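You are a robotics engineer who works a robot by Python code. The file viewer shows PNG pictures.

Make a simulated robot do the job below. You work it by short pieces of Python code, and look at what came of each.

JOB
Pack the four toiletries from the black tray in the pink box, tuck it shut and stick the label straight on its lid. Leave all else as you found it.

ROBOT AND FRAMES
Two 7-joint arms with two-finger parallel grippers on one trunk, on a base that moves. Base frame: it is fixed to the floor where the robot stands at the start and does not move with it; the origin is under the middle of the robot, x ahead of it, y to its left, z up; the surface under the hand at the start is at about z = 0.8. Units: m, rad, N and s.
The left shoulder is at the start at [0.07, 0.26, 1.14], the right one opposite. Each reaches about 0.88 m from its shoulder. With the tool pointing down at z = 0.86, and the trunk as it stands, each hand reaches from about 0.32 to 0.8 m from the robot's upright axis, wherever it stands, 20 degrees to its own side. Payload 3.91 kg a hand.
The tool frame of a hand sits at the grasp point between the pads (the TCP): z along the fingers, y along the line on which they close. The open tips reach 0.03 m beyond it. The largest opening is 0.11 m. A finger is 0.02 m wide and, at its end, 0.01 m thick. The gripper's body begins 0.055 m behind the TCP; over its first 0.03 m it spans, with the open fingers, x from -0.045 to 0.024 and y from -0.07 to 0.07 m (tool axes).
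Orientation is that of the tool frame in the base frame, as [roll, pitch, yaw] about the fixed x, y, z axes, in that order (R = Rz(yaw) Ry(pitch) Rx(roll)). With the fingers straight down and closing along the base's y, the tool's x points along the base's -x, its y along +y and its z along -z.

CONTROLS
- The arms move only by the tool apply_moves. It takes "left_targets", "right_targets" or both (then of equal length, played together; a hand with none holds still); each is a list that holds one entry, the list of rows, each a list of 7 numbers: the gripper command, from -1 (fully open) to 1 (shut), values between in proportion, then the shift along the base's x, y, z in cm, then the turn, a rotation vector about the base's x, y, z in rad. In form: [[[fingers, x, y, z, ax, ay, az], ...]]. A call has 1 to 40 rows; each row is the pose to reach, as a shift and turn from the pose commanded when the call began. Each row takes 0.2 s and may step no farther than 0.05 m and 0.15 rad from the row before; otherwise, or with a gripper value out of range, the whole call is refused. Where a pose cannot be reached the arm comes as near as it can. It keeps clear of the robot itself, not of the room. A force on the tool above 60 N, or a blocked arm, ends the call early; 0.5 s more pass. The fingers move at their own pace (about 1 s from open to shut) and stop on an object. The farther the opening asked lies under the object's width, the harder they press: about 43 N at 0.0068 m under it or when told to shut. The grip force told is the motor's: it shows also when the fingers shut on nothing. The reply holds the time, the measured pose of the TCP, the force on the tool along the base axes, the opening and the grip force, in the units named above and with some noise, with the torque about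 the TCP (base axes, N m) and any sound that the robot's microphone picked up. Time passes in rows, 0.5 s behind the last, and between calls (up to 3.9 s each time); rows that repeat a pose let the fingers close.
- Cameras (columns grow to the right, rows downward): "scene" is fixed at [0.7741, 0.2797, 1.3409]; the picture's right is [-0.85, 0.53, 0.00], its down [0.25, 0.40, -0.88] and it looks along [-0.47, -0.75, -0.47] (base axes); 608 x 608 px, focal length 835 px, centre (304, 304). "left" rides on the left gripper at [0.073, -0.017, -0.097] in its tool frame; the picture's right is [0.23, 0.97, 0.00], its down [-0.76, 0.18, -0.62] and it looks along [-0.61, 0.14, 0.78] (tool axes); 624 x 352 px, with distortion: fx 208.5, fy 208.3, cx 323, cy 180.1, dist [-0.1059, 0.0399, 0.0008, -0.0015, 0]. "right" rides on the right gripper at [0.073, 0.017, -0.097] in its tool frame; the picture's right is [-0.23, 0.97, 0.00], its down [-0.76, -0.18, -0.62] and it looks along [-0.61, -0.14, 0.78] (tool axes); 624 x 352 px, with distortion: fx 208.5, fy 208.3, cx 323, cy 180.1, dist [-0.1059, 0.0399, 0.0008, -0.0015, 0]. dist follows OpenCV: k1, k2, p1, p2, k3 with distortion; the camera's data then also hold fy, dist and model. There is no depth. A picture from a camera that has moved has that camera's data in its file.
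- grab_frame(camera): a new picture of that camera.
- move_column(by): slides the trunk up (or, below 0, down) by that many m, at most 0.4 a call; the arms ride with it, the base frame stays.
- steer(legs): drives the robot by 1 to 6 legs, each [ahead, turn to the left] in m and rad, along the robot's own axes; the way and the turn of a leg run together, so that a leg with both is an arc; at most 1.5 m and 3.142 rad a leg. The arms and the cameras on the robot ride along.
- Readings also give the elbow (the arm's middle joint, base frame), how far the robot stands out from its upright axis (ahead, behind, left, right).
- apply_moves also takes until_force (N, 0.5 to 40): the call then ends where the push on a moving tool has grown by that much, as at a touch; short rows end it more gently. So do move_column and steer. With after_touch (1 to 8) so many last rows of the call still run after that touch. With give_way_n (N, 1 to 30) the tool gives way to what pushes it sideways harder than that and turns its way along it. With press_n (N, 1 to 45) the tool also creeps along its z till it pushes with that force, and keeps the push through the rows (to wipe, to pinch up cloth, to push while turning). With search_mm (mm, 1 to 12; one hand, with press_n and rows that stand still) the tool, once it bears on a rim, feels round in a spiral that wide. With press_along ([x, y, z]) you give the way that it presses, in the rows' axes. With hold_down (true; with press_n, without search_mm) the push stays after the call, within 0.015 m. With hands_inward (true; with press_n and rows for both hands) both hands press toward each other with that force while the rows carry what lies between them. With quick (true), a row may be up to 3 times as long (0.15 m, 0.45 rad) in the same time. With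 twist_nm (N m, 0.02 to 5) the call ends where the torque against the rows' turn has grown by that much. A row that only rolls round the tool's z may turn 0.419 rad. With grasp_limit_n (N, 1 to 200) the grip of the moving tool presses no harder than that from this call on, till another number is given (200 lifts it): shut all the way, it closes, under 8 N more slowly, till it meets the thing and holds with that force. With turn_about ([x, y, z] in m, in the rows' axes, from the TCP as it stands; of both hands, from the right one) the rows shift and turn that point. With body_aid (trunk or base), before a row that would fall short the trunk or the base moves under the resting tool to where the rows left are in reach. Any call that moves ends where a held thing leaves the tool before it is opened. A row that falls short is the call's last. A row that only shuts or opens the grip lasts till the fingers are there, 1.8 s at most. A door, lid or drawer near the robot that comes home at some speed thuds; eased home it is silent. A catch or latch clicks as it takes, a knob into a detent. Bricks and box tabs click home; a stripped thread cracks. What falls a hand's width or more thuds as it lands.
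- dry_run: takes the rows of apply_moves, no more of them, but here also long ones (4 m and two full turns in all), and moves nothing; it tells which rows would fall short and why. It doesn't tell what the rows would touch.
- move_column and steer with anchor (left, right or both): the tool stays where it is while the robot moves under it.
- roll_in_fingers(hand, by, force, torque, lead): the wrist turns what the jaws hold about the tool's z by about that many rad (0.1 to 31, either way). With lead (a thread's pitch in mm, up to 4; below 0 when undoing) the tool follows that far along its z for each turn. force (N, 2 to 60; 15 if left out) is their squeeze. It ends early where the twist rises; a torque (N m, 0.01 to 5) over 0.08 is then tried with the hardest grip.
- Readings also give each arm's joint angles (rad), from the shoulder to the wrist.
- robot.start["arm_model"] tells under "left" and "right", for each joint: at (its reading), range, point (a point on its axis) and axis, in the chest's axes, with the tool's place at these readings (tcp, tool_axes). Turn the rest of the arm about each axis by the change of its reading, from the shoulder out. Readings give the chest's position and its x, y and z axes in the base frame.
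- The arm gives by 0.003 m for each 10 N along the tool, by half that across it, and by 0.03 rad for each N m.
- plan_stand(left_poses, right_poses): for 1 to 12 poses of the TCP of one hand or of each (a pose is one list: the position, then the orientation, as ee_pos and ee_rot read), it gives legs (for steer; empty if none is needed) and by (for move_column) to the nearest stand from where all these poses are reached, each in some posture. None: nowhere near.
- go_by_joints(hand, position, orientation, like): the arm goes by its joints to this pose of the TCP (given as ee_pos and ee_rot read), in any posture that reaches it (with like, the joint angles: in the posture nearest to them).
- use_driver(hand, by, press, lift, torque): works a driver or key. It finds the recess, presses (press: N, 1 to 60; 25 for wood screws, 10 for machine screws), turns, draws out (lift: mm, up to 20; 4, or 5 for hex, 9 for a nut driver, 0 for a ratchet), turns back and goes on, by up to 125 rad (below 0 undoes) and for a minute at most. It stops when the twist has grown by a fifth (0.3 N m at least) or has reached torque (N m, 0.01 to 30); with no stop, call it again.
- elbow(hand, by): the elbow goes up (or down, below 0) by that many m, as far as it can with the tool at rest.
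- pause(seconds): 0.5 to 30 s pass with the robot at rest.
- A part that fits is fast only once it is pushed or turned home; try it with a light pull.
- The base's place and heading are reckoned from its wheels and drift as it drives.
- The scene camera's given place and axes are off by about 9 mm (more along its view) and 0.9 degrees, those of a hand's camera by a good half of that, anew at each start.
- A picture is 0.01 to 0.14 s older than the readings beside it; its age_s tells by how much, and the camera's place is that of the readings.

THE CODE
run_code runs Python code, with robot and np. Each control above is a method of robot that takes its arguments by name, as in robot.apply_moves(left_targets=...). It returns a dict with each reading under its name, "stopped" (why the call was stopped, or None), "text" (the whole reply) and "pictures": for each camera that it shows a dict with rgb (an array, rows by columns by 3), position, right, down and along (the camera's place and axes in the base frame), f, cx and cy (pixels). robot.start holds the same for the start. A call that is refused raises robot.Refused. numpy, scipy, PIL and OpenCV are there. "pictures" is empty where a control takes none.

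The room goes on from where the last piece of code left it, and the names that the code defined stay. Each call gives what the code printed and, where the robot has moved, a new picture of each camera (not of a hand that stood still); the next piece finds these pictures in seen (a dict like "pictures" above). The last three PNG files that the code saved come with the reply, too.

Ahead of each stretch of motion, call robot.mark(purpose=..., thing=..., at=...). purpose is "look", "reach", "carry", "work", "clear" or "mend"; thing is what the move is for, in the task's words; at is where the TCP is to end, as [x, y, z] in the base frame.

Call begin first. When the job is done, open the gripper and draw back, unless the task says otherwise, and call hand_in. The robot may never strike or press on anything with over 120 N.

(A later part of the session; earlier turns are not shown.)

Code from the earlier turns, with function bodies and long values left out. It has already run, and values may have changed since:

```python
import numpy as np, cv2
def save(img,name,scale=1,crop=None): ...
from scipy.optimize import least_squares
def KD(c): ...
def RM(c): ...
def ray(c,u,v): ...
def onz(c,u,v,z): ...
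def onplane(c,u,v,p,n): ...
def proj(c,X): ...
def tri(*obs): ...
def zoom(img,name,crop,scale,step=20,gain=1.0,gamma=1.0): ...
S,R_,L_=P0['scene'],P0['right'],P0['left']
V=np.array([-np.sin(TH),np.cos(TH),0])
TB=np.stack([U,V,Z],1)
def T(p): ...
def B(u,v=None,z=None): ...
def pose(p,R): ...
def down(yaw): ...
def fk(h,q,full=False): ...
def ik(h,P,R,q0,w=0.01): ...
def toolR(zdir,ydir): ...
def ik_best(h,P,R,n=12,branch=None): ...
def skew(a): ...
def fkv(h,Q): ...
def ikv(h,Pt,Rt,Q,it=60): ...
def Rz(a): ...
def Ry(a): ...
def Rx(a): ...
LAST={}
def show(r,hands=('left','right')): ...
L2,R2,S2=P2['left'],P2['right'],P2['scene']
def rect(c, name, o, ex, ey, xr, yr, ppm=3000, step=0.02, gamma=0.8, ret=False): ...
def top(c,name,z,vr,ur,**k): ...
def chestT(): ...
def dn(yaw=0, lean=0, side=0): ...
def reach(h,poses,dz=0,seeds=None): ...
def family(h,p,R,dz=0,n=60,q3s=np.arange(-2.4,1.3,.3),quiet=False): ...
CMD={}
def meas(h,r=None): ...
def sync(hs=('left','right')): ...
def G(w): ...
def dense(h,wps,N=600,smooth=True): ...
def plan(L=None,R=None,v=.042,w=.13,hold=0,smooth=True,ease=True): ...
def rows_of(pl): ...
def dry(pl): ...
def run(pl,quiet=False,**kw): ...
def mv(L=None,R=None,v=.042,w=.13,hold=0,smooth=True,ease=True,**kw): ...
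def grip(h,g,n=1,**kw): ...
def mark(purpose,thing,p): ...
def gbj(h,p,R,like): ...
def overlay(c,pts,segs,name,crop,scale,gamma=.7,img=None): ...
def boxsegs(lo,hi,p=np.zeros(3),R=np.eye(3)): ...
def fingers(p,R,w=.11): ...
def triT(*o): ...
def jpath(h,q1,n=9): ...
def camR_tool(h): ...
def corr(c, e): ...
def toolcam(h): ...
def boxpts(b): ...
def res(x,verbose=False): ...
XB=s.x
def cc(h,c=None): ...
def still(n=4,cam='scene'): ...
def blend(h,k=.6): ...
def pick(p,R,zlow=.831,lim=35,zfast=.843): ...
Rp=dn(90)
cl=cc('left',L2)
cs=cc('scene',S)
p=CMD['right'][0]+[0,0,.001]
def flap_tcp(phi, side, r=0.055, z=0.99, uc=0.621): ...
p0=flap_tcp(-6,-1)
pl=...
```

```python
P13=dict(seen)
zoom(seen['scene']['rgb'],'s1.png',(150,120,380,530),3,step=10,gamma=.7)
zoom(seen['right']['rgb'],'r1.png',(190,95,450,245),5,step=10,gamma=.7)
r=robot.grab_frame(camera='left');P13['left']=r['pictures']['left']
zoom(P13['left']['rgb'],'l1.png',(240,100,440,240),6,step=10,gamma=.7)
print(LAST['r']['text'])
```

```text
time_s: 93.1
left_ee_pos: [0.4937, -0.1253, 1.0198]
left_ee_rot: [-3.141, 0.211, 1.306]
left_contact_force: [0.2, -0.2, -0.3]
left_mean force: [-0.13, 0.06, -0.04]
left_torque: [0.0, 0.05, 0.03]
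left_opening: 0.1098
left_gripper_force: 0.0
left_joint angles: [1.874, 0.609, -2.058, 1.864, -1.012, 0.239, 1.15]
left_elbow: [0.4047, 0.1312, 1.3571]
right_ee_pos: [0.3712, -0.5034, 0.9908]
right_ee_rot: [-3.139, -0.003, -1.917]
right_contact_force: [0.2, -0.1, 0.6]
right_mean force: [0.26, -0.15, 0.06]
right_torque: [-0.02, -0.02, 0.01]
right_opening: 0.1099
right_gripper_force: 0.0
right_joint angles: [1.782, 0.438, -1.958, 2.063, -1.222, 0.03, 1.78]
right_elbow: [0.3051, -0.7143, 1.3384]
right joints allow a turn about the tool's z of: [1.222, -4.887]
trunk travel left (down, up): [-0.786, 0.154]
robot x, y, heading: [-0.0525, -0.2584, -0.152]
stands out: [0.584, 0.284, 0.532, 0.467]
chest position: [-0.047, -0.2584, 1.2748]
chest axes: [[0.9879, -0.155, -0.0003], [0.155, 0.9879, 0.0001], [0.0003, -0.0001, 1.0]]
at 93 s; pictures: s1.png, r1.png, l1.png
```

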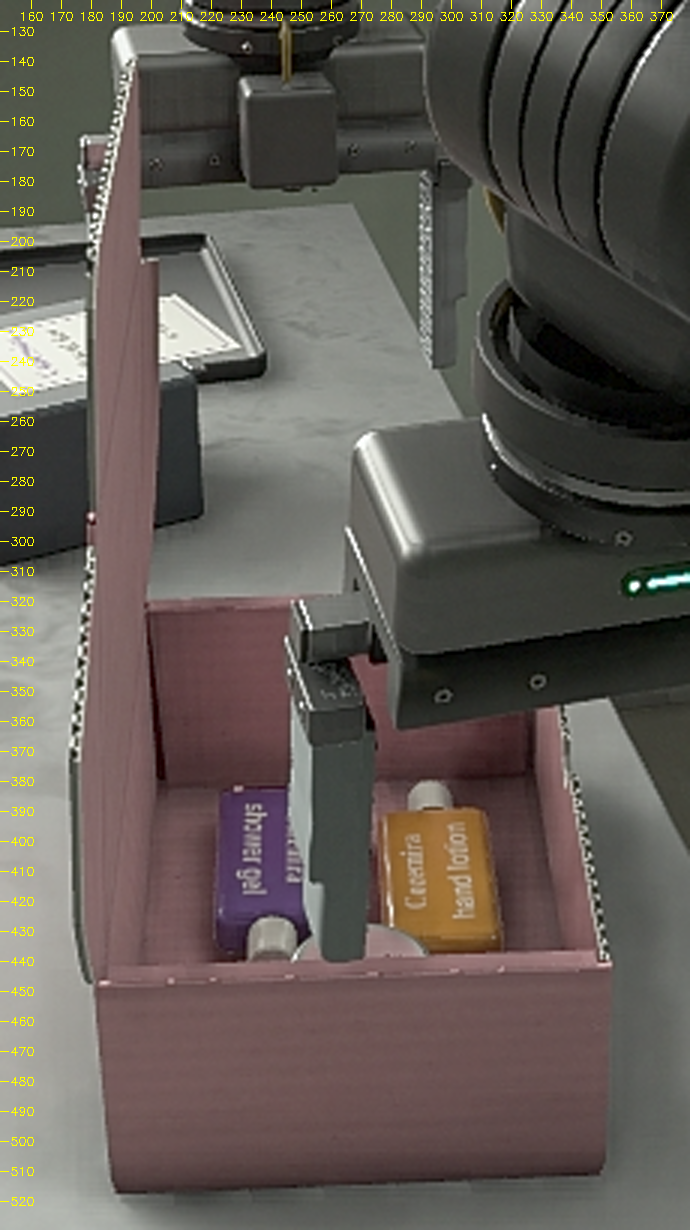

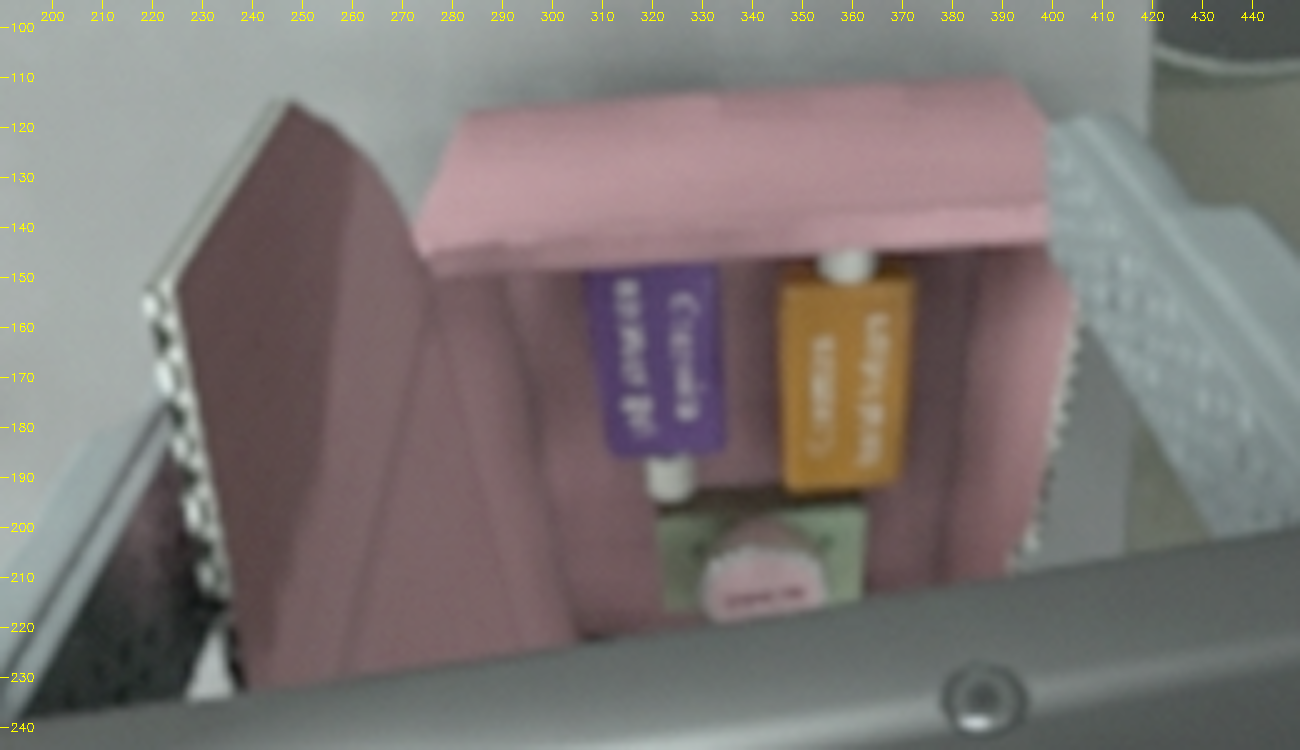

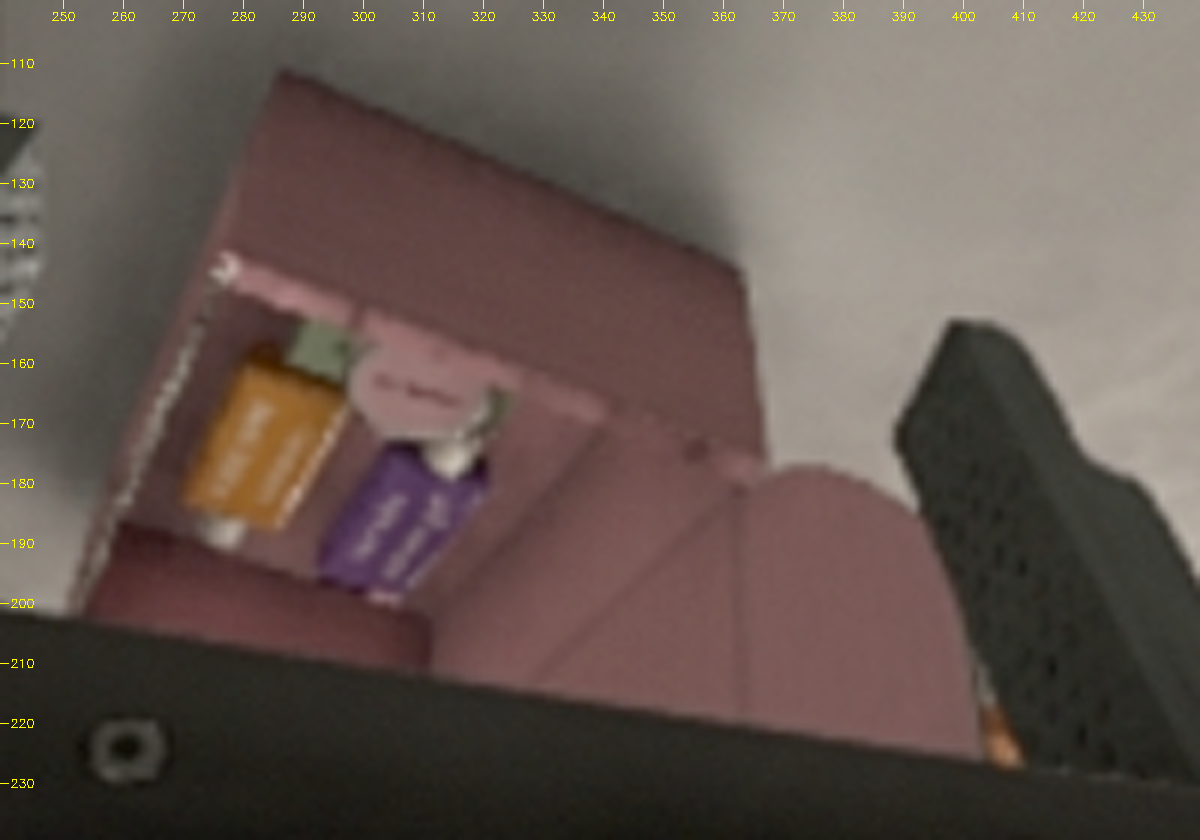

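```python
def cam(h,c=None):
    c=cc(h,c)
    if h=='scene':
        od=XB[14:17];c0=np.array([.54,-.2,0]);Rr=Rz(-od[2])
        c['position']=B(Rr@(T(c['position'])-c0-[od[0],od[1],0])+c0)
        for k in ('right','down','along'): c[k]=Rr@c[k]
    return c
BX=dict(L=.2396,D=.155,H=.081,wt=.0117,lw=.211,ll=.146,tl=.076,dw=.074)
DUST=[(0,.001),(.015,.005),(.035,.017),(.055,.037),(.074,.066),(.074,.116),(.005,.141),(0,.141)]
def frames(st):
    # st: u,v,yaw(deg),alpha(lid over level),phiL,phiR,phiT ; returns maps from panel coordinates to the table frame
    u,v,yaw,al,pL,pR,pT=st;Rb=Rz(np.radians(yaw));o=np.array([u,v,.8]);a=np.radians(al)
    hinge=np.array([BX['D']/2-.0015,0,BX['H']-.001]);es=np.array([-np.cos(a),0,np.sin(a)]);en=np.array([-np.sin(a),0,-np.cos(a)]);ev=np.array([0,1.,0])
    W=lambda p:Rb@np.array(p,float)+o
    lid=lambda s,y,n=0:W(hinge+s*es+y*ev+n*en)
    def dust(side,w,s,n=0,phi=None):
        f=np.radians(phi if phi is not None else (pL if side>0 else pR));return lid(s,side*(BX['lw']/2+w*np.cos(f)+n*np.sin(f)),w*np.sin(f)-n*np.cos(f))
    def tuck(d,y,n=0,phi=None):
        f=np.radians(pT if phi is None else phi);return lid(BX['ll']+d*np.cos(f)+n*np.sin(f),y,d*np.sin(f)-n*np.cos(f))
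    return W,lid,dust,tuck
def model(st):
    W,lid,dust,tuck=frames(st);P={};Lx,D,H,wt=BX['L'],BX['D'],BX['H'],BX['wt']
    for fb,a in (('F',-1),('B',1)):
        for lr,s in (('L',1),('R',-1)):
            P[fb+lr+'t']=W((a*D/2,s*Lx/2,H));P[fb+lr+'b']=W((a*D/2,s*Lx/2,0));P['i'+fb+lr]=W((a*(D/2-.003),s*(Lx/2-wt),.003));P['it'+fb+lr]=W((a*(D/2-.003),s*(Lx/2-wt),H))
    segs=[]
    for lr,s in (('L',1),('R',-1)):
        P['d%su'%lr]=dust(s,.074,.116);P['d%sd'%lr]=dust(s,.074,.066);P['lid'+lr]=lid(BX['ll'],s*.104);P['h'+lr]=lid(0,s*.1055);P['t'+lr]=tuck(BX['tl'],s*.104)
        q=[dust(s,*a) for a in DUST];segs+=[(q[i-1],q[i]) for i in range(len(q))]
    for a,b in 'FLt-FRt FRt-BRt BLt-FLt FLb-FRb FRb-BRb BRb-BLb BLb-FLb FLt-FLb FRt-FRb BLt-BLb BRt-BRb itFL-itFR itFR-itBR itFL-itBL hL-hR lidL-lidR lidL-tL lidR-tR tL-tR'.replace('-',' ').split() and [x.split('-') for x in 'FLt-FRt FRt-BRt BLt-FLt FLb-FRb FRb-BRb BRb-BLb BLb-FLb FLt-FLb FRt-FRb BLt-BLb BRt-BRb itFL-itFR itFR-itBR itFL-itBL hL-hR lidL-lidR lidL-tL lidR-tR tL-tR'.split()]:
        segs.append((P[a],P[b]))
    return P,segs
def fit(st0,obs,free=range(7),verbose=True):
    st0=np.array(st0,float);free=list(free);sc=np.array([.01,.01,3,10,20,20,20])
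    def f(x,vb=False):
        st=st0.copy();st[free]=x;P,_=model(st);out=[]
        for c,ob in obs:
            e=proj(c,np.array([P[k] for k in ob])@TB.T)-np.array(list(ob.values()));out+=list(e.ravel())
            if vb: print({k:q.round(1).tolist() for k,q in zip(ob,e)})
        return np.r_[out,.1*(x-st0[free])/sc[free]]
    s=least_squares(f,st0[free],loss='soft_l1',x_scale=sc[free]);st=st0.copy();st[free]=s.x
    if verbose: f(s.x,True);print('u,v,yaw,alpha,phiL,phiR,phiT',st.round(4))
    return st
ST=fit([.525,-.2,-8,90,0,5,0],[(cam('scene'),dict(FLt=(353.3,441),FLb=(351,511),BLb=(188,517),BLt=(182,447),tR=(194.5,139),tL=(179.5,206),dLu=(174,370),dRu=(202,206.5),iBR=(203.5,380),iFR=(326,377))),
  (cam('right'),dict(BRb=(283,117),FRb=(392.5,109.5),BRt=(272.5,143),dRd=(246.5,114.5),dRu=(221,153))),
  (cam('left',P13['left']),dict(FLb=(286.5,111),BLb=(362.5,144.5),BLt=(367.3,176.5),FLt=(276,141.5),iBR=(311.3,201.5)))])
overlay(cam('scene'),[],model(ST)[1],'s1.png',(150,120,380,530),3)
overlay(cam('right'),[],model(ST)[1],'r1.png',(190,95,450,245),5)
```

```text
{'FLt': [0.3, 1.0], 'FLb': [0.1, -0.5], 'BLb': [-0.3, 0.2], 'BLt': [-0.0, 1.3], 'tR': [-0.4, -3.3], 'tL': [0.3, 5.7], 'dLu': [0.0, 6.3], 'dRu': [-1.1, 0.3], 'iBR': [-1.6, 1.8], 'iFR': [1.4, 0.8]}
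{'BRb': [0.5, -1.1], 'FRb': [0.0, -1.2], 'BRt': [-0.1, -0.0], 'dRd': [0.3, -3.0], 'dRu': [0.1, -6.3]}
{'FLb': [-0.6, -1.1], 'BLb': [1.3, -0.7], 'BLt': [0.5, -0.3], 'FLt': [0.2, -0.4], 'iBR': [2.0, 1.3]}
u,v,yaw,alpha,phiL,phiR,phiT [ 0.5228 -0.1909 -8.3381 88.2574  0.3557  3.2179  2.6724]
at 93 s; pictures: s1.png, r1.png
```

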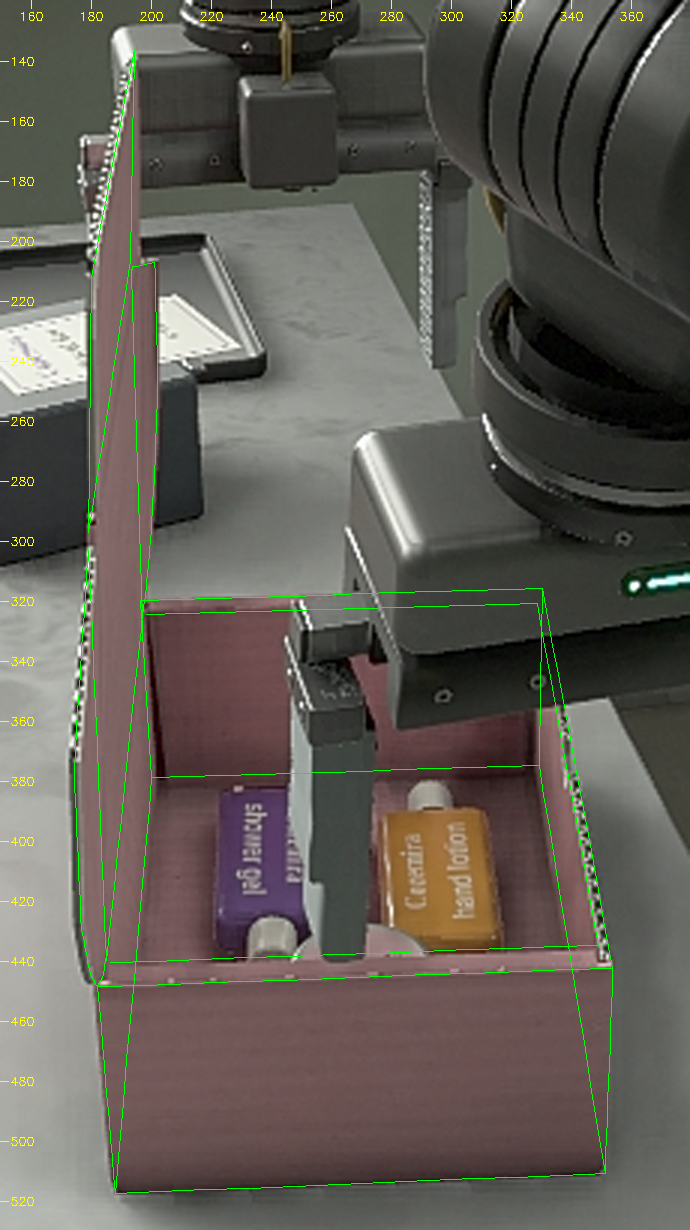

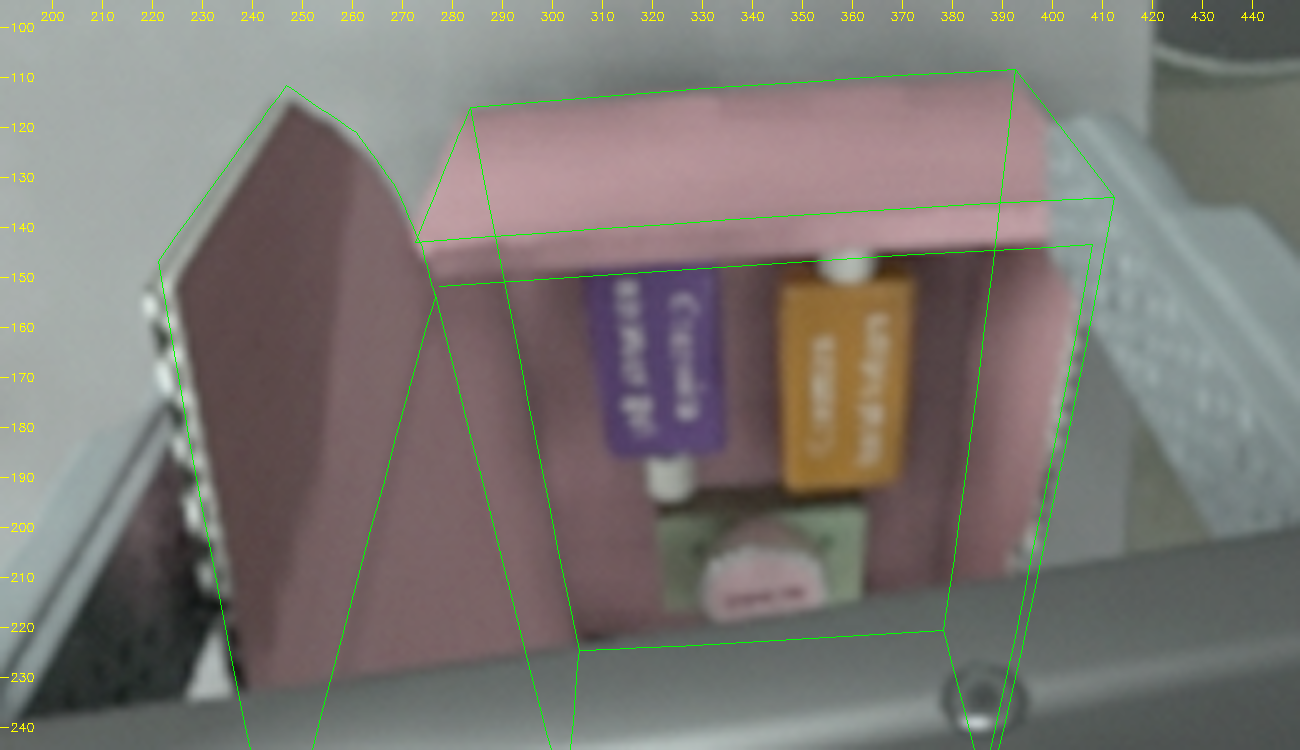

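```python
def pinch_dust(st,side,tilt=45,w=.052,s=.095,flip=False,back=.03):
    W,lid,dust,tuck=frames(st);tip=dust(side,w,s);ew=(dust(side,w+1,s)-tip);es=(dust(side,w,s+1)-tip);t=np.radians(tilt)
    z=-(np.sin(t)*ew+np.cos(t)*es);x=np.cos(t)*ew-np.sin(t)*es
    if flip: x=-x
    return tip-back*z,np.stack([x,np.cross(z,x),z],1)
def track(h,poses,q0=None,dz=0,pr=True,it=25):
    c,Rc=chestT();c=c+[0,0,dz];q=np.array(LAST['r'][h+'_joint angles'] if q0 is None else q0)[None];out=[]
    for p,R in poses:
        q,err,mg,Pp=ikv(h,(Rc.T@(np.array(p)-c))[None],(Rc.T@R)[None],q,it=it);out.append((q[0],err[0],mg[0]))
        if pr: print('  ',np.round(p,3),q[0].round(2),'err %.3f mg %.2f'%(err[0],mg[0]),'elb',(Rc@Pp[0][:,3]+c).round(2))
    return out
for tilt in (30,45,60):
  for h,side in (('right',-1),('left',1)):
    for flip in (False,):
        sts=[[ST[0]+.015*k,ST[1],ST[2]+k*14,88,100*k,100*k,0] for k in np.linspace(0,1,6)]
        print(h,tilt,flip);ps=[pinch_dust(s,side,tilt,flip=flip) for s in sts];track(h,ps,it=40)
```

```text
right 30 False
   [ 0.569 -0.372  1.001] [ 1.64  0.89 -1.84  2.07 -0.83 -0.06  1.46] err 0.000 mg 0.44 elb [ 0.47 -0.72  1.28]
   [ 0.558 -0.363  1.   ] [ 1.63  0.86 -1.84  2.2  -0.86 -0.31  1.84] err 0.000 mg 0.32 elb [ 0.48 -0.71  1.28]
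   [ 0.55  -0.349  0.999] [ 1.69  0.73 -1.94  2.28 -0.93 -0.54  2.33] err 0.000 mg 0.23 elb [ 0.5  -0.67  1.3 ]
   [ 0.546 -0.33   0.999] [ 1.81  0.47 -2.1   2.31 -1.03 -0.66  2.96] err 0.000 mg 0.05 elb [ 0.53 -0.58  1.34]
   [ 0.547 -0.308  0.999] [ 1.83  0.23 -2.12  2.26 -1.25 -0.61  3.  ] err 0.539 mg 0.00 elb [ 0.53 -0.49  1.36]
   [ 0.553 -0.284  0.999] [ 1.79  0.09 -2.04  2.12 -1.44 -0.47  3.  ] err 0.899 mg 0.00 elb [ 0.53 -0.44  1.34]
left 30 False
   [ 0.619 -0.031  1.001] [ 1.68  0.35 -1.99  1.25 -0.87  0.62  0.72] err 0.000 mg 0.58 elb [0.4  0.18 1.3 ]
   [ 0.591 -0.028  1.   ] [ 1.62  0.54 -1.83  1.6  -0.83  0.23  1.18] err 0.000 mg 0.64 elb [0.36 0.24 1.28]
   [ 0.565 -0.036  0.999] [ 1.6   0.61 -1.79  1.87 -0.82 -0.13  1.66] err 0.000 mg 0.64 elb [0.35 0.26 1.28]
   [ 0.545 -0.052  0.999] [ 1.65  0.52 -1.86  2.04 -0.9  -0.44  2.24] err 0.000 mg 0.48 elb [0.37 0.24 1.29]
   [ 0.535 -0.074  0.999] [ 1.7   0.3  -1.92  2.09 -1.16 -0.59  2.98] err 0.000 mg 0.02 elb [0.41 0.16 1.31]
   [ 0.534 -0.097  0.999] [ 1.66  0.08 -1.84  1.99 -1.47 -0.55  3.  ] err 0.656 mg 0.00 elb [0.43 0.08 1.3 ]
right 45 False
   [ 0.568 -0.378  0.996] [ 1.45  1.05 -1.75  2.06 -0.58  0.    1.25] err 0.000 mg 0.45 elb [ 0.43 -0.77  1.24]
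   [ 0.556 -0.369  0.995] [ 1.36  1.05 -1.69  2.23 -0.56 -0.37  1.51] err 0.000 mg 0.28 elb [ 0.43 -0.77  1.23]
   [ 0.546 -0.353  0.995] [ 1.35  0.94 -1.71  2.35 -0.64 -0.78  1.89] err 0.000 mg 0.16 elb [ 0.45 -0.74  1.22]
   [ 0.541 -0.333  0.994] [ 1.77  0.46 -2.27  2.4  -0.84 -1.11  2.9 ] err 0.000 mg 0.10 elb [ 0.53 -0.58  1.32]
   [ 0.541 -0.309  0.994] [ 1.92 -0.21 -2.55  2.36 -1.26 -0.94  3.  ] err 1.185 mg 0.00 elb [ 0.49 -0.34  1.38]
   [ 0.547 -0.283  0.994] [ 1.84 -0.22 -2.34  2.2  -1.47 -0.63  3.  ] err 1.412 mg 0.00 elb [ 0.49 -0.33  1.35]
left 45 False
   [ 0.62  -0.024  0.996] [ 1.58  0.41 -1.95  1.15 -0.75  0.83  0.66] err 0.000 mg 0.62 elb [0.39 0.2  1.27]
   [ 0.589 -0.022  0.995] [ 1.44  0.67 -1.67  1.59 -0.7   0.31  1.04] err 0.000 mg 0.76 elb [0.33 0.28 1.23]
   [ 0.561 -0.031  0.995] [ 1.35  0.77 -1.59  1.92 -0.63 -0.18  1.42] err 0.000 mg 0.59 elb [0.3  0.3  1.21]
   [ 0.54  -0.049  0.994] [ 1.34  0.71 -1.62  2.14 -0.7  -0.7   1.89] err 0.000 mg 0.37 elb [0.31 0.28 1.2 ]
   [ 0.529 -0.073  0.994] [ 1.57  0.32 -1.9   2.2  -1.27 -1.01  3.  ] err 0.080 mg 0.00 elb [0.41 0.17 1.27]
   [ 0.529 -0.099  0.994] [ 1.75 -0.15 -2.17  2.09 -1.47 -0.77  3.  ] err 1.131 mg 0.00 elb [ 0.44 -0.    1.32]
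right 60 False
   [ 0.568 -0.383  0.99 ] [ 1.26  1.13 -1.73  2.   -0.27  0.16  1.08] err 0.000 mg 0.51 elb [ 0.4  -0.79  1.21]
   [ 0.554 -0.373  0.989] [ 1.11  1.15 -1.65  2.2  -0.13 -0.27  1.17] err 0.000 mg 0.31 elb [ 0.38 -0.8   1.19]
   [ 0.543 -0.357  0.988] [ 0.93  1.06 -1.59  2.34  0.08 -0.74  1.13] err 0.000 mg 0.17 elb [ 0.39 -0.78  1.15]
   [ 0.537 -0.335  0.988] [ 0.35  0.7  -1.07  2.4   0.59 -1.17  0.36] err 0.000 mg 0.11 elb [ 0.32 -0.7   0.99]
   [ 0.536 -0.31   0.987] [-0.02 -0.28 -0.52  2.36  1.21 -0.97 -1.15] err 0.000 mg 0.13 elb [ 0.16 -0.38  0.91]
   [ 0.542 -0.283  0.987] [ 0.04 -0.4  -0.64  2.18  1.41 -0.58 -1.08] err 0.016 mg 0.00 elb [ 0.17 -0.33  0.93]
left 60 False
   [ 0.621 -0.02   0.99 ] [ 1.47  0.43 -1.92  1.   -0.61  1.09  0.64] err 0.000 mg 0.65 elb [0.39 0.2  1.23]
   [ 0.588 -0.017  0.989] [ 1.25  0.73 -1.53  1.53 -0.57  0.47  0.92] err 0.000 mg 0.90 elb [0.3  0.29 1.18]
   [ 0.559 -0.027  0.988] [ 1.06  0.86 -1.4   1.91 -0.39 -0.1   1.16] err 0.000 mg 0.60 elb [0.25 0.32 1.15]
   [ 0.536 -0.046  0.988] [ 0.91  0.81 -1.37  2.16 -0.22 -0.73  1.26] err 0.000 mg 0.35 elb [0.24 0.3  1.11]
   [ 0.524 -0.072  0.987] [ 0.42  0.35 -1.13  2.23  1.03 -1.22 -0.14] err 0.000 mg 0.28 elb [0.2  0.14 0.95]
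   [ 0.524 -0.1    0.987] [ 0.07 -0.39 -0.7   2.1   1.34 -0.7  -1.02] err 0.000 mg 0.02 elb [ 0.14 -0.14  0.93]
at 93 s; pictures: none, as the robot has not moved
```

```python
BX['dw']=.072
DUST=[(0,.001),(.015,.005),(.035,.017),(.055,.037),(.072,.066),(.072,.116),(.005,.141),(0,.141)]
sync(('left',))
def wall_pose(st,side,y=.065,z=.088,lean=12):
    W=frames(st)[0];R=dn(st[2]-90*side,lean);return W((-BX['D']/2+.0015,side*y,z-.03*0))-.0*R[:,2],R
pL,RL=wall_pose(ST,1,y=.07,z=.09)
pl=plan(L=[((.475,-.05,.985),dn(-94,12),G(.032)),(pL+[0,.003,.045],RL),(pL,RL)],v=.035)
dry(pl)
mark('reach','front wall of the pink box, to hold it',pL)
r=run(pl);blend('left',.5)
```

```text
dry 9 rows: every row is in reach
t 95.4 stopped: None
  left T [ 0.4583 -0.1132  0.8898] rot [-3.139, 0.203, 1.08] F [ 0.2 -0.2  0.1] tq [0.0, 0.02, 0.02] open 0.0314 gf 0.1 q [ 1.57  0.24 -2.06  1.86 -0.9  -0.06  1.23]
  > left joints allow a turn about the tool's z of: [4.363, -1.92]
   err left [ 0.5 -2.6 -0.2] 0.007
at 95 s; pictures: scene, left
```

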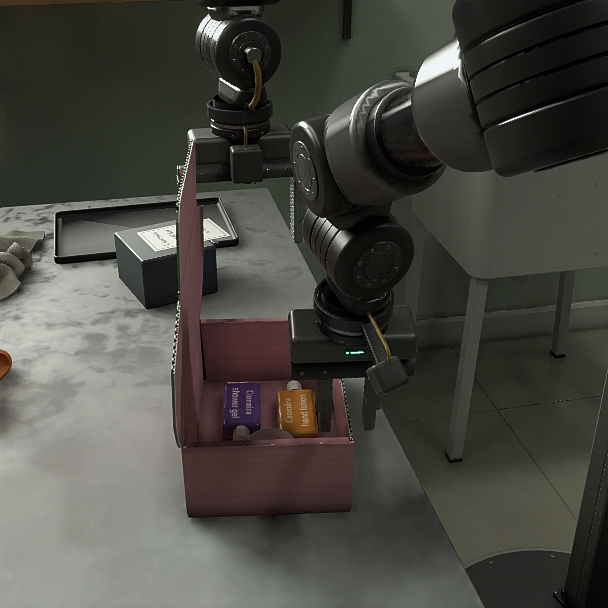

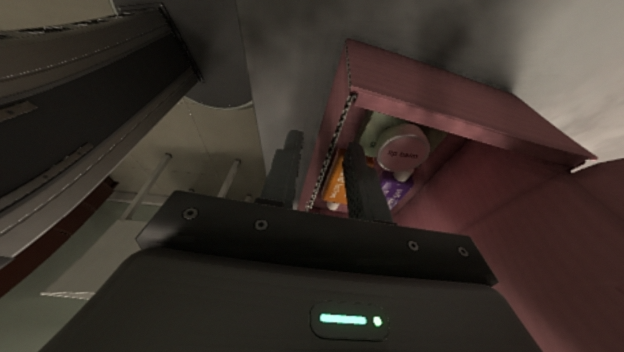

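```python
def flap_pose(st,side,phi,r=.052,s=.08):
    W,lid,dust,tuck=frames(st);Rb=Rz(np.radians(st[2]));c=dust(side,r,s,.002,phi);k=np.clip((phi-75)/30,0,1)
    return c+Rb@np.array([-.013*k-.055,side*.01,.03]),dn(st[2]-90*side)
mark('work','front wall of the pink box, to hold it',pL)
r=grip('left',1.,4,grasp_limit_n=40)
def turned(st,piv,dy):
    s=np.array(st,float);s[:2]=(Rz(np.radians(dy))@np.r_[s[:2]-piv[:2],0])[:2]+piv[:2];s[2]+=dy;return s
pL0,RL0=CMD['left'];Lw=[];Rw=[]
for dy,ph in ((3,20),(6,42),(8.3,60)):
    s=turned(ST,pL0,dy);s[3]=88;Lw.append((pL0,Rz(np.radians(dy))@RL0));Rw.append(flap_pose(s,-1,ph));print(Rw[-1][0])
ST1=s
```

```text
t 96.7 stopped: None
  left T [ 0.4575 -0.1137  0.8883] rot [-3.139, 0.204, 1.076] F [-0.5 -0.7  0. ] tq [-0.01, -0.05, -0.15] open 0.0024 gf 42.8 q [ 1.57  0.24 -2.06  1.86 -0.9  -0.07  1.23]
  > left joints allow a turn about the tool's z of: [4.363, -1.92]
   err left [-0.5 -1.8 -1.6] 0.005
[ 0.5138 -0.3519  0.9894]
[ 0.5093 -0.3384  0.9888]
[ 0.5077 -0.3239  0.9884]
at 97 s; pictures: scene, left
```

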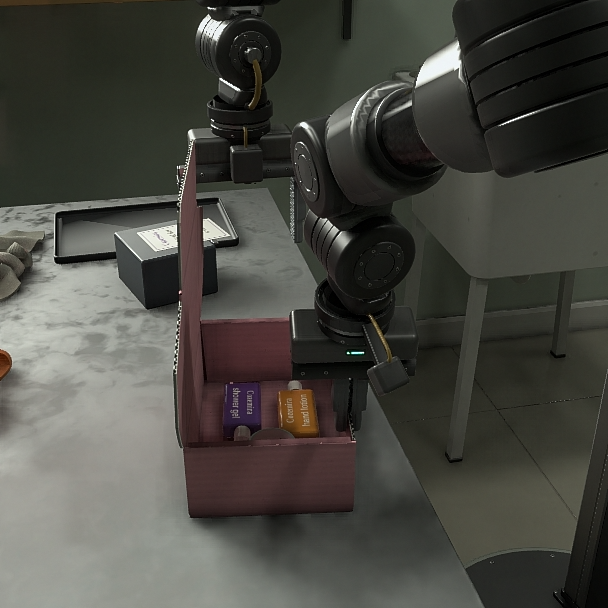

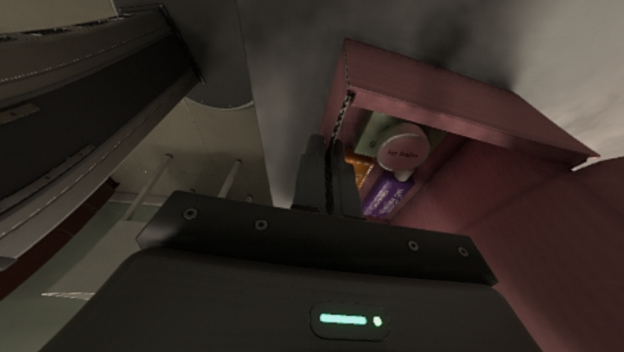

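```python
mark('work','right dust flap of the pink box',Rw[-1][0])
r=mv(L=Lw,R=Rw,v=.006,w=.03,hold=4)
print([l for l in r['text'].split('\n') if 'mean' in l])
```

```text
t 99.6 stopped: None
  left T [ 0.4563 -0.1111  0.8913] rot [-3.136, 0.207, 1.221] F [-3.1  2.2 -1.4] tq [-0.03, 0.05, -0.18] open 0.0024 gf 43.2 q [ 1.57  0.26 -2.06  1.89 -0.9  -0.1   1.38]
  right T [ 0.5068 -0.3244  0.9896] rot [3.14, -0.004, -1.924] F [ 1.7 -2.1 -0.8] tq [-0.06, 0.03, -0.13] open 0.1099 gf 0.0 q [ 1.77  0.38 -1.94  2.07 -1.23  0.03  1.86]
  > left joints allow a turn about the tool's z of: [4.538, -1.745]
  > right joints allow a turn about the tool's z of: [1.047, -4.887]
   err left [-1.8  0.8  1.4] 0.006
   err right [-0.9 -0.5  1.2] 0.007
['left_mean force: [-1.05, 2.9, -0.48]', 'right_mean force: [1.28, -2.57, -0.38]']
at 100 s; pictures: scene, right, left
```

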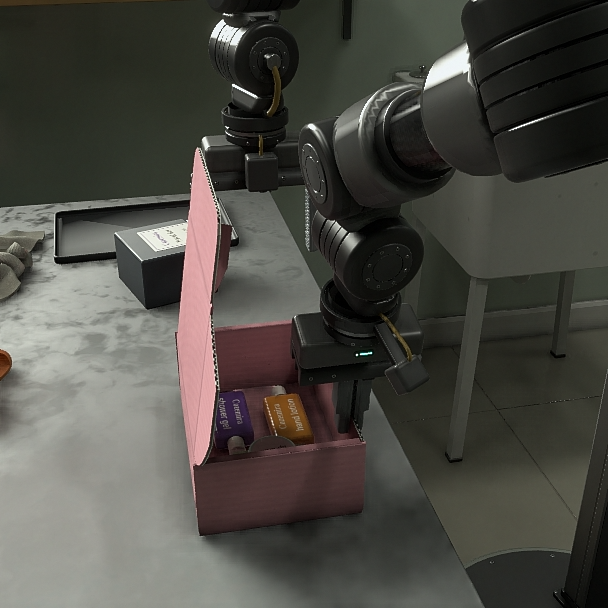

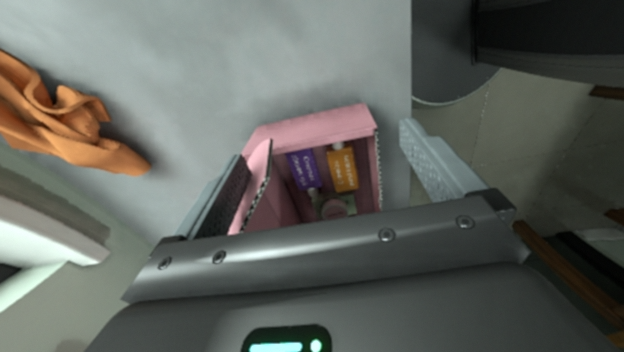

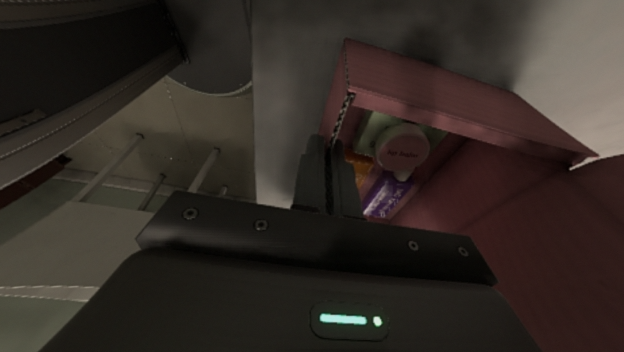

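```python
P14=dict(seen)
zoom(seen['scene']['rgb'],'s1.png',(160,130,380,545),3,step=10,gamma=.8)
zoom(seen['right']['rgb'],'r1.png',(200,90,420,245),6,step=10,gamma=.8)
```

```text
at 100 s; pictures: s1.png, r1.png
```

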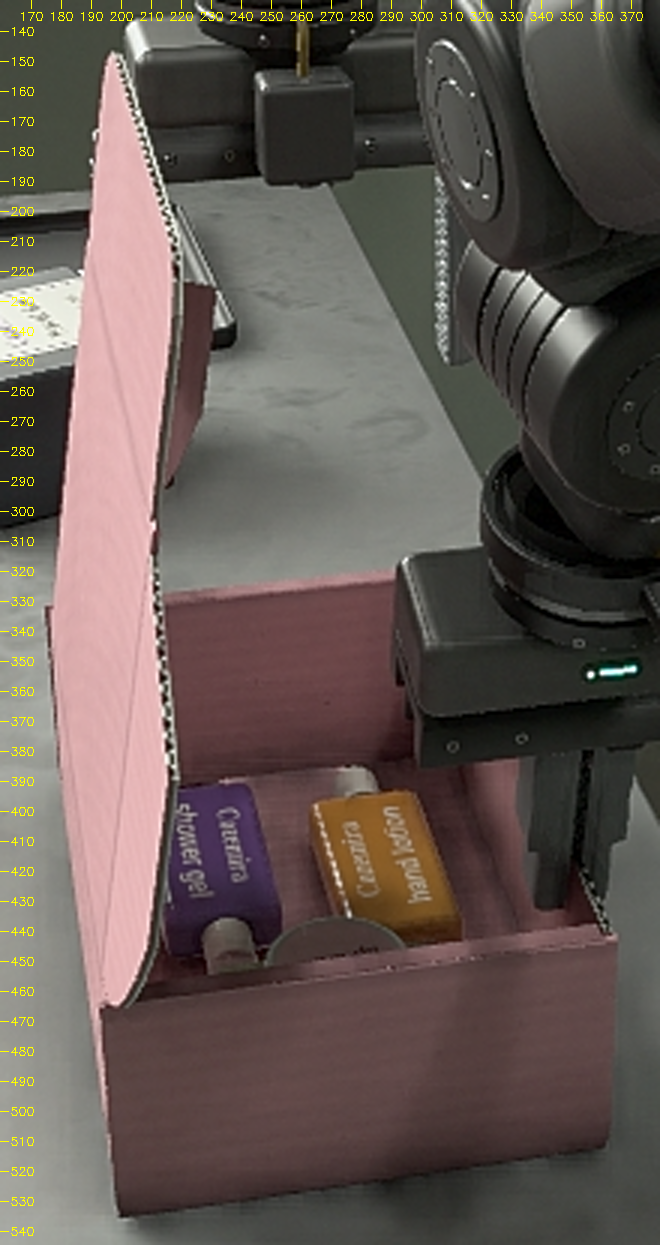

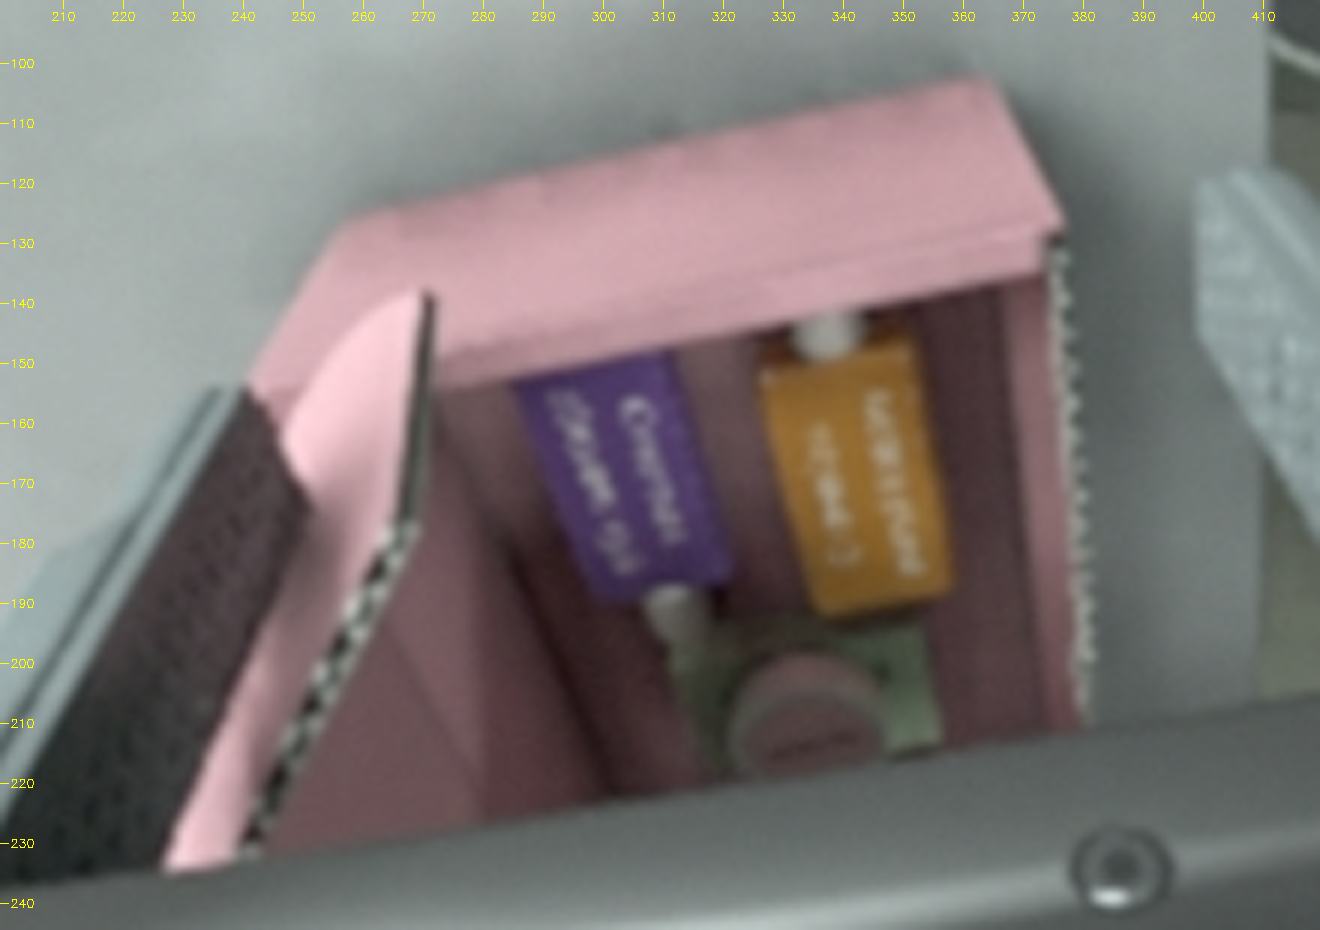

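```python
def model(st):
    W,lid,dust,tuck=frames(st);P={};Lx,D,H,wt=BX['L'],BX['D'],BX['H'],BX['wt']
    for fb,a in (('F',-1),('B',1)):
        for lr,s in (('L',1),('R',-1)):
            P[fb+lr+'t']=W((a*D/2,s*Lx/2,H));P[fb+lr+'b']=W((a*D/2,s*Lx/2,0));P['i'+fb+lr]=W((a*(D/2-.003),s*(Lx/2-wt),.003));P['it'+fb+lr]=W((a*(D/2-.003),s*(Lx/2-wt),H))
    segs=[]
    for lr,s in (('L',1),('R',-1)):
        P['d%su'%lr]=dust(s,BX['dw'],.116);P['d%sd'%lr]=dust(s,BX['dw'],.066);P['lid'+lr]=lid(BX['ll'],s*.104);P['h'+lr]=lid(0,s*.1055);P['t'+lr]=tuck(BX['tl'],s*.096);P['m'+lr]=tuck(BX['tl']-.02,s*.104)
        q=[dust(s,*a) for a in DUST];segs+=[(q[i-1],q[i]) for i in range(len(q))]
    for x in 'FLt-FRt FRt-BRt BLt-FLt FLb-FRb FRb-BRb BRb-BLb BLb-FLb FLt-FLb FRt-FRb BLt-BLb BRt-BRb itFL-itFR itFR-itBR itFL-itBL hL-hR lidL-lidR lidL-mL mL-tL lidR-mR mR-tR tL-tR'.split():
        a,b=x.split('-');segs.append((P[a],P[b]))
    return P,segs
ST=fit([.53,-.18,0,78,0,40,0],[(cam('scene'),dict(FLt=(364.5,441.5),FLb=(362,512),BLb=(199,535),BLt=(193.3,465.5),tR=(198,147.5),tL=(219,218),dLu=(217.5,389),dRu=(231,226),dRd=(227.5,266),lidL=(211.5,304))),
  (cam('right'),dict(BRb=(257,125.5),FRb=(364.5,101.5),FRt=(377,127),dRd=(271,138),dRu=(267,177.5)))])
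overlay(cam('scene'),[],model(ST)[1],'s1.png',(160,130,380,545),3)
overlay(cam('right'),[],model(ST)[1]+fingers(*meas('right')),'r1.png',(200,90,420,245),5)
W,lid,dust,tuck=frames(ST);p,R=meas('right');c=p+R@np.array([-.01,-.055,.03]);o=dust(-1,0,0);print('finger corner in flap: w,s,n',[(c-o)@(dust(-1,*e)-o) for e in ((1,0,0),(0,1,0),(0,0,1))])
```

```text
{'FLt': [0.8, 2.3], 'FLb': [0.2, 0.4], 'BLb': [-0.1, 0.2], 'BLt': [0.3, -0.3], 'tR': [-0.3, -0.8], 'tL': [0.3, 1.3], 'dLu': [0.0, 1.3], 'dRu': [-0.1, 1.3], 'dRd': [-0.8, 2.1], 'lidL': [-3.9, 5.7]}
{'BRb': [0.5, -1.3], 'FRb': [-0.4, -1.4], 'FRt': [0.0, -3.1], 'dRd': [1.0, 0.1], 'dRu': [-0.1, -3.1]}
u,v,yaw,alpha,phiL,phiR,phiT [ 0.5305 -0.1768 -0.4175 82.2312  2.2166 48.3638  2.7116]
finger corner in flap: w,s,n [np.float64(0.045748322921626006), np.float64(0.08464733354834371), np.float64(0.0024953201970107637)]
at 100 s; pictures: s1.png, r1.png
```

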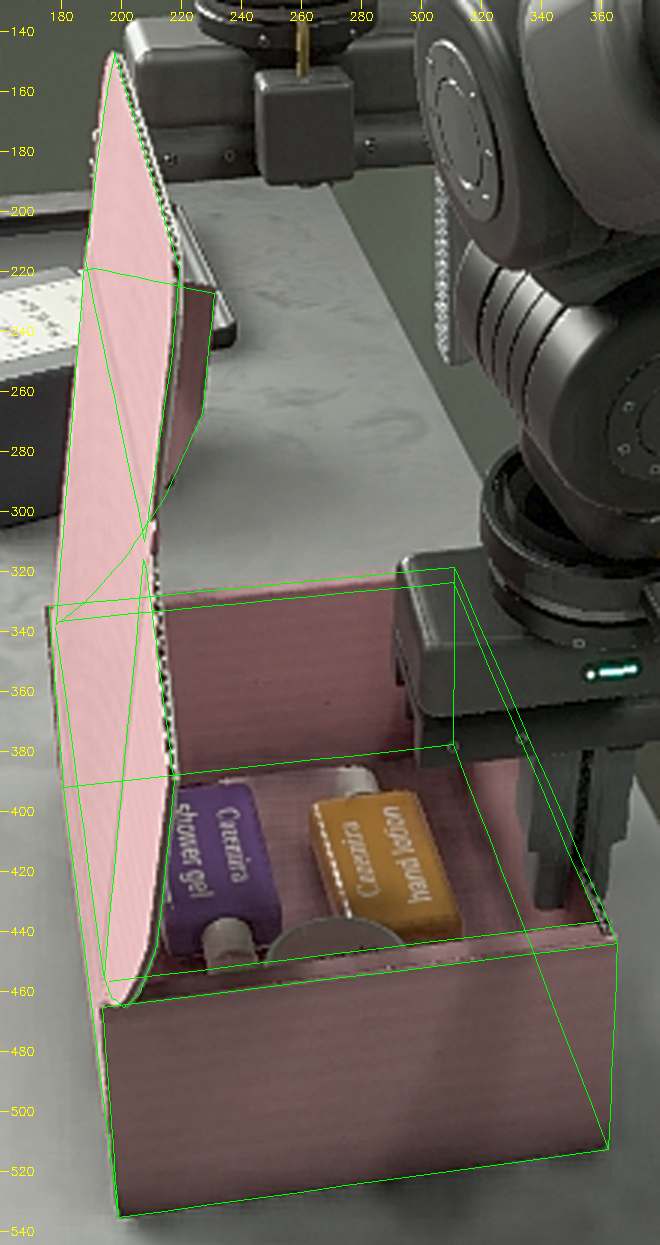

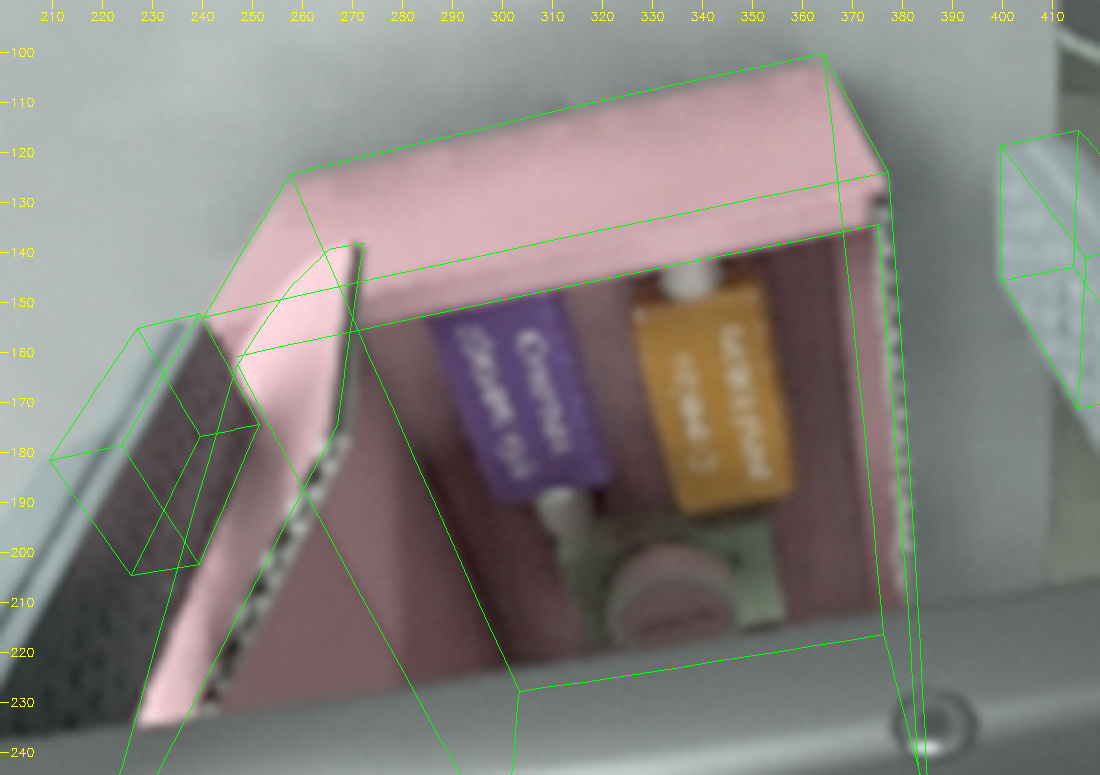

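```python
Rw=[]
for ph,al in ((62,83.5),(78,85.5),(95,88),(112,90)):
    s=ST.copy();s[3]=al;Rw.append(flap_pose(s,-1,ph,r=.048,s=.083));print(Rw[-1][0])
mark('work','right dust flap of the pink box',Rw[-1][0])
r=mv(R=Rw,v=.009,hold=3)
print([l for l in r['text'].split('\n') if 'mean' in l])
```

```text
[ 0.4999 -0.3164  0.9878]
[ 0.4963 -0.304   0.9891]
[ 0.4911 -0.2899  0.9913]
[ 0.4925 -0.2759  0.993 ]
t 101.9 stopped: None
  right T [ 0.493  -0.2748  0.9946] rot [3.14, -0.004, -1.928] F [ 1.7 -2.8 -0.5] tq [0.07, 0.01, -0.13] open 0.1099 gf 0.0 q [ 1.76  0.24 -1.91  2.02 -1.24  0.05  1.95]
  > right joints allow a turn about the tool's z of: [1.047, -5.061]
   err right [0.5 1.1 1.6] 0.005
['left_mean force: [0.95, 2.14, -0.09]', 'right_mean force: [-0.58, -2.29, -0.47]']
at 102 s; pictures: scene, right
```

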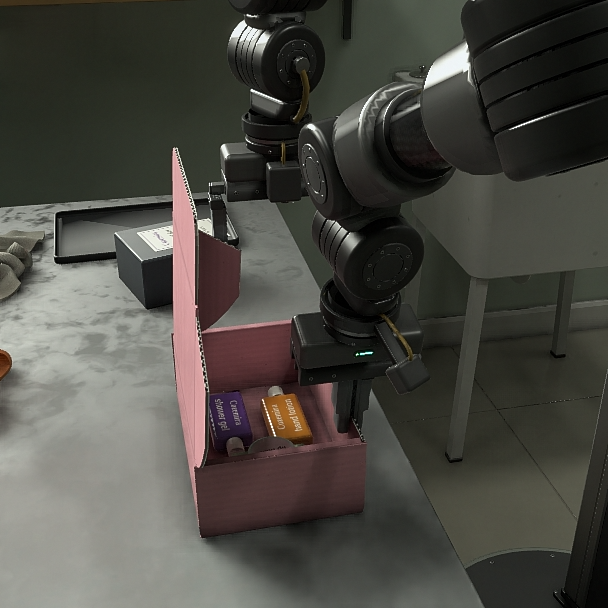

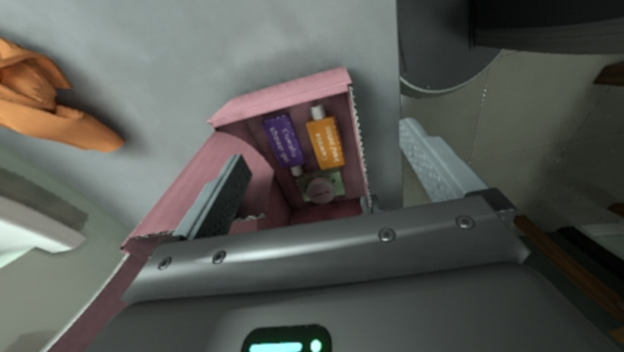

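```python
P15=dict(seen)
zoom(seen['scene']['rgb'],'s0.png',(160,130,300,400),4,step=10,gamma=.8)
s=ST.copy();s[3]=88
pb=flap_pose(s,-1,90,r=.048,s=.083)[0]+[0,-.018,0]
mark('clear','right dust flap of the pink box',pb)
r=mv(R=[(pb,None)],v=.014,hold=3)
print([l for l in r['text'].split('\n') if 'mean' in l])
```

```text
t 103.6 stopped: None
  right T [ 0.4921 -0.312   0.9905] rot [3.139, -0.004, -1.924] F [ 0.6 -0.5  0.5] tq [0.02, 0.02, -0.04] open 0.1099 gf 0.1 q [ 1.77  0.33 -1.94  2.1  -1.22  0.02  1.93]
  > right joints allow a turn about the tool's z of: [1.047, -4.887]
   err right [-1.1  0.  -0.8] 0.005
['left_mean force: [-0.42, 0.28, -0.37]', 'right_mean force: [0.06, -0.48, -0.15]']
at 104 s; pictures: scene, right, s0.png
```

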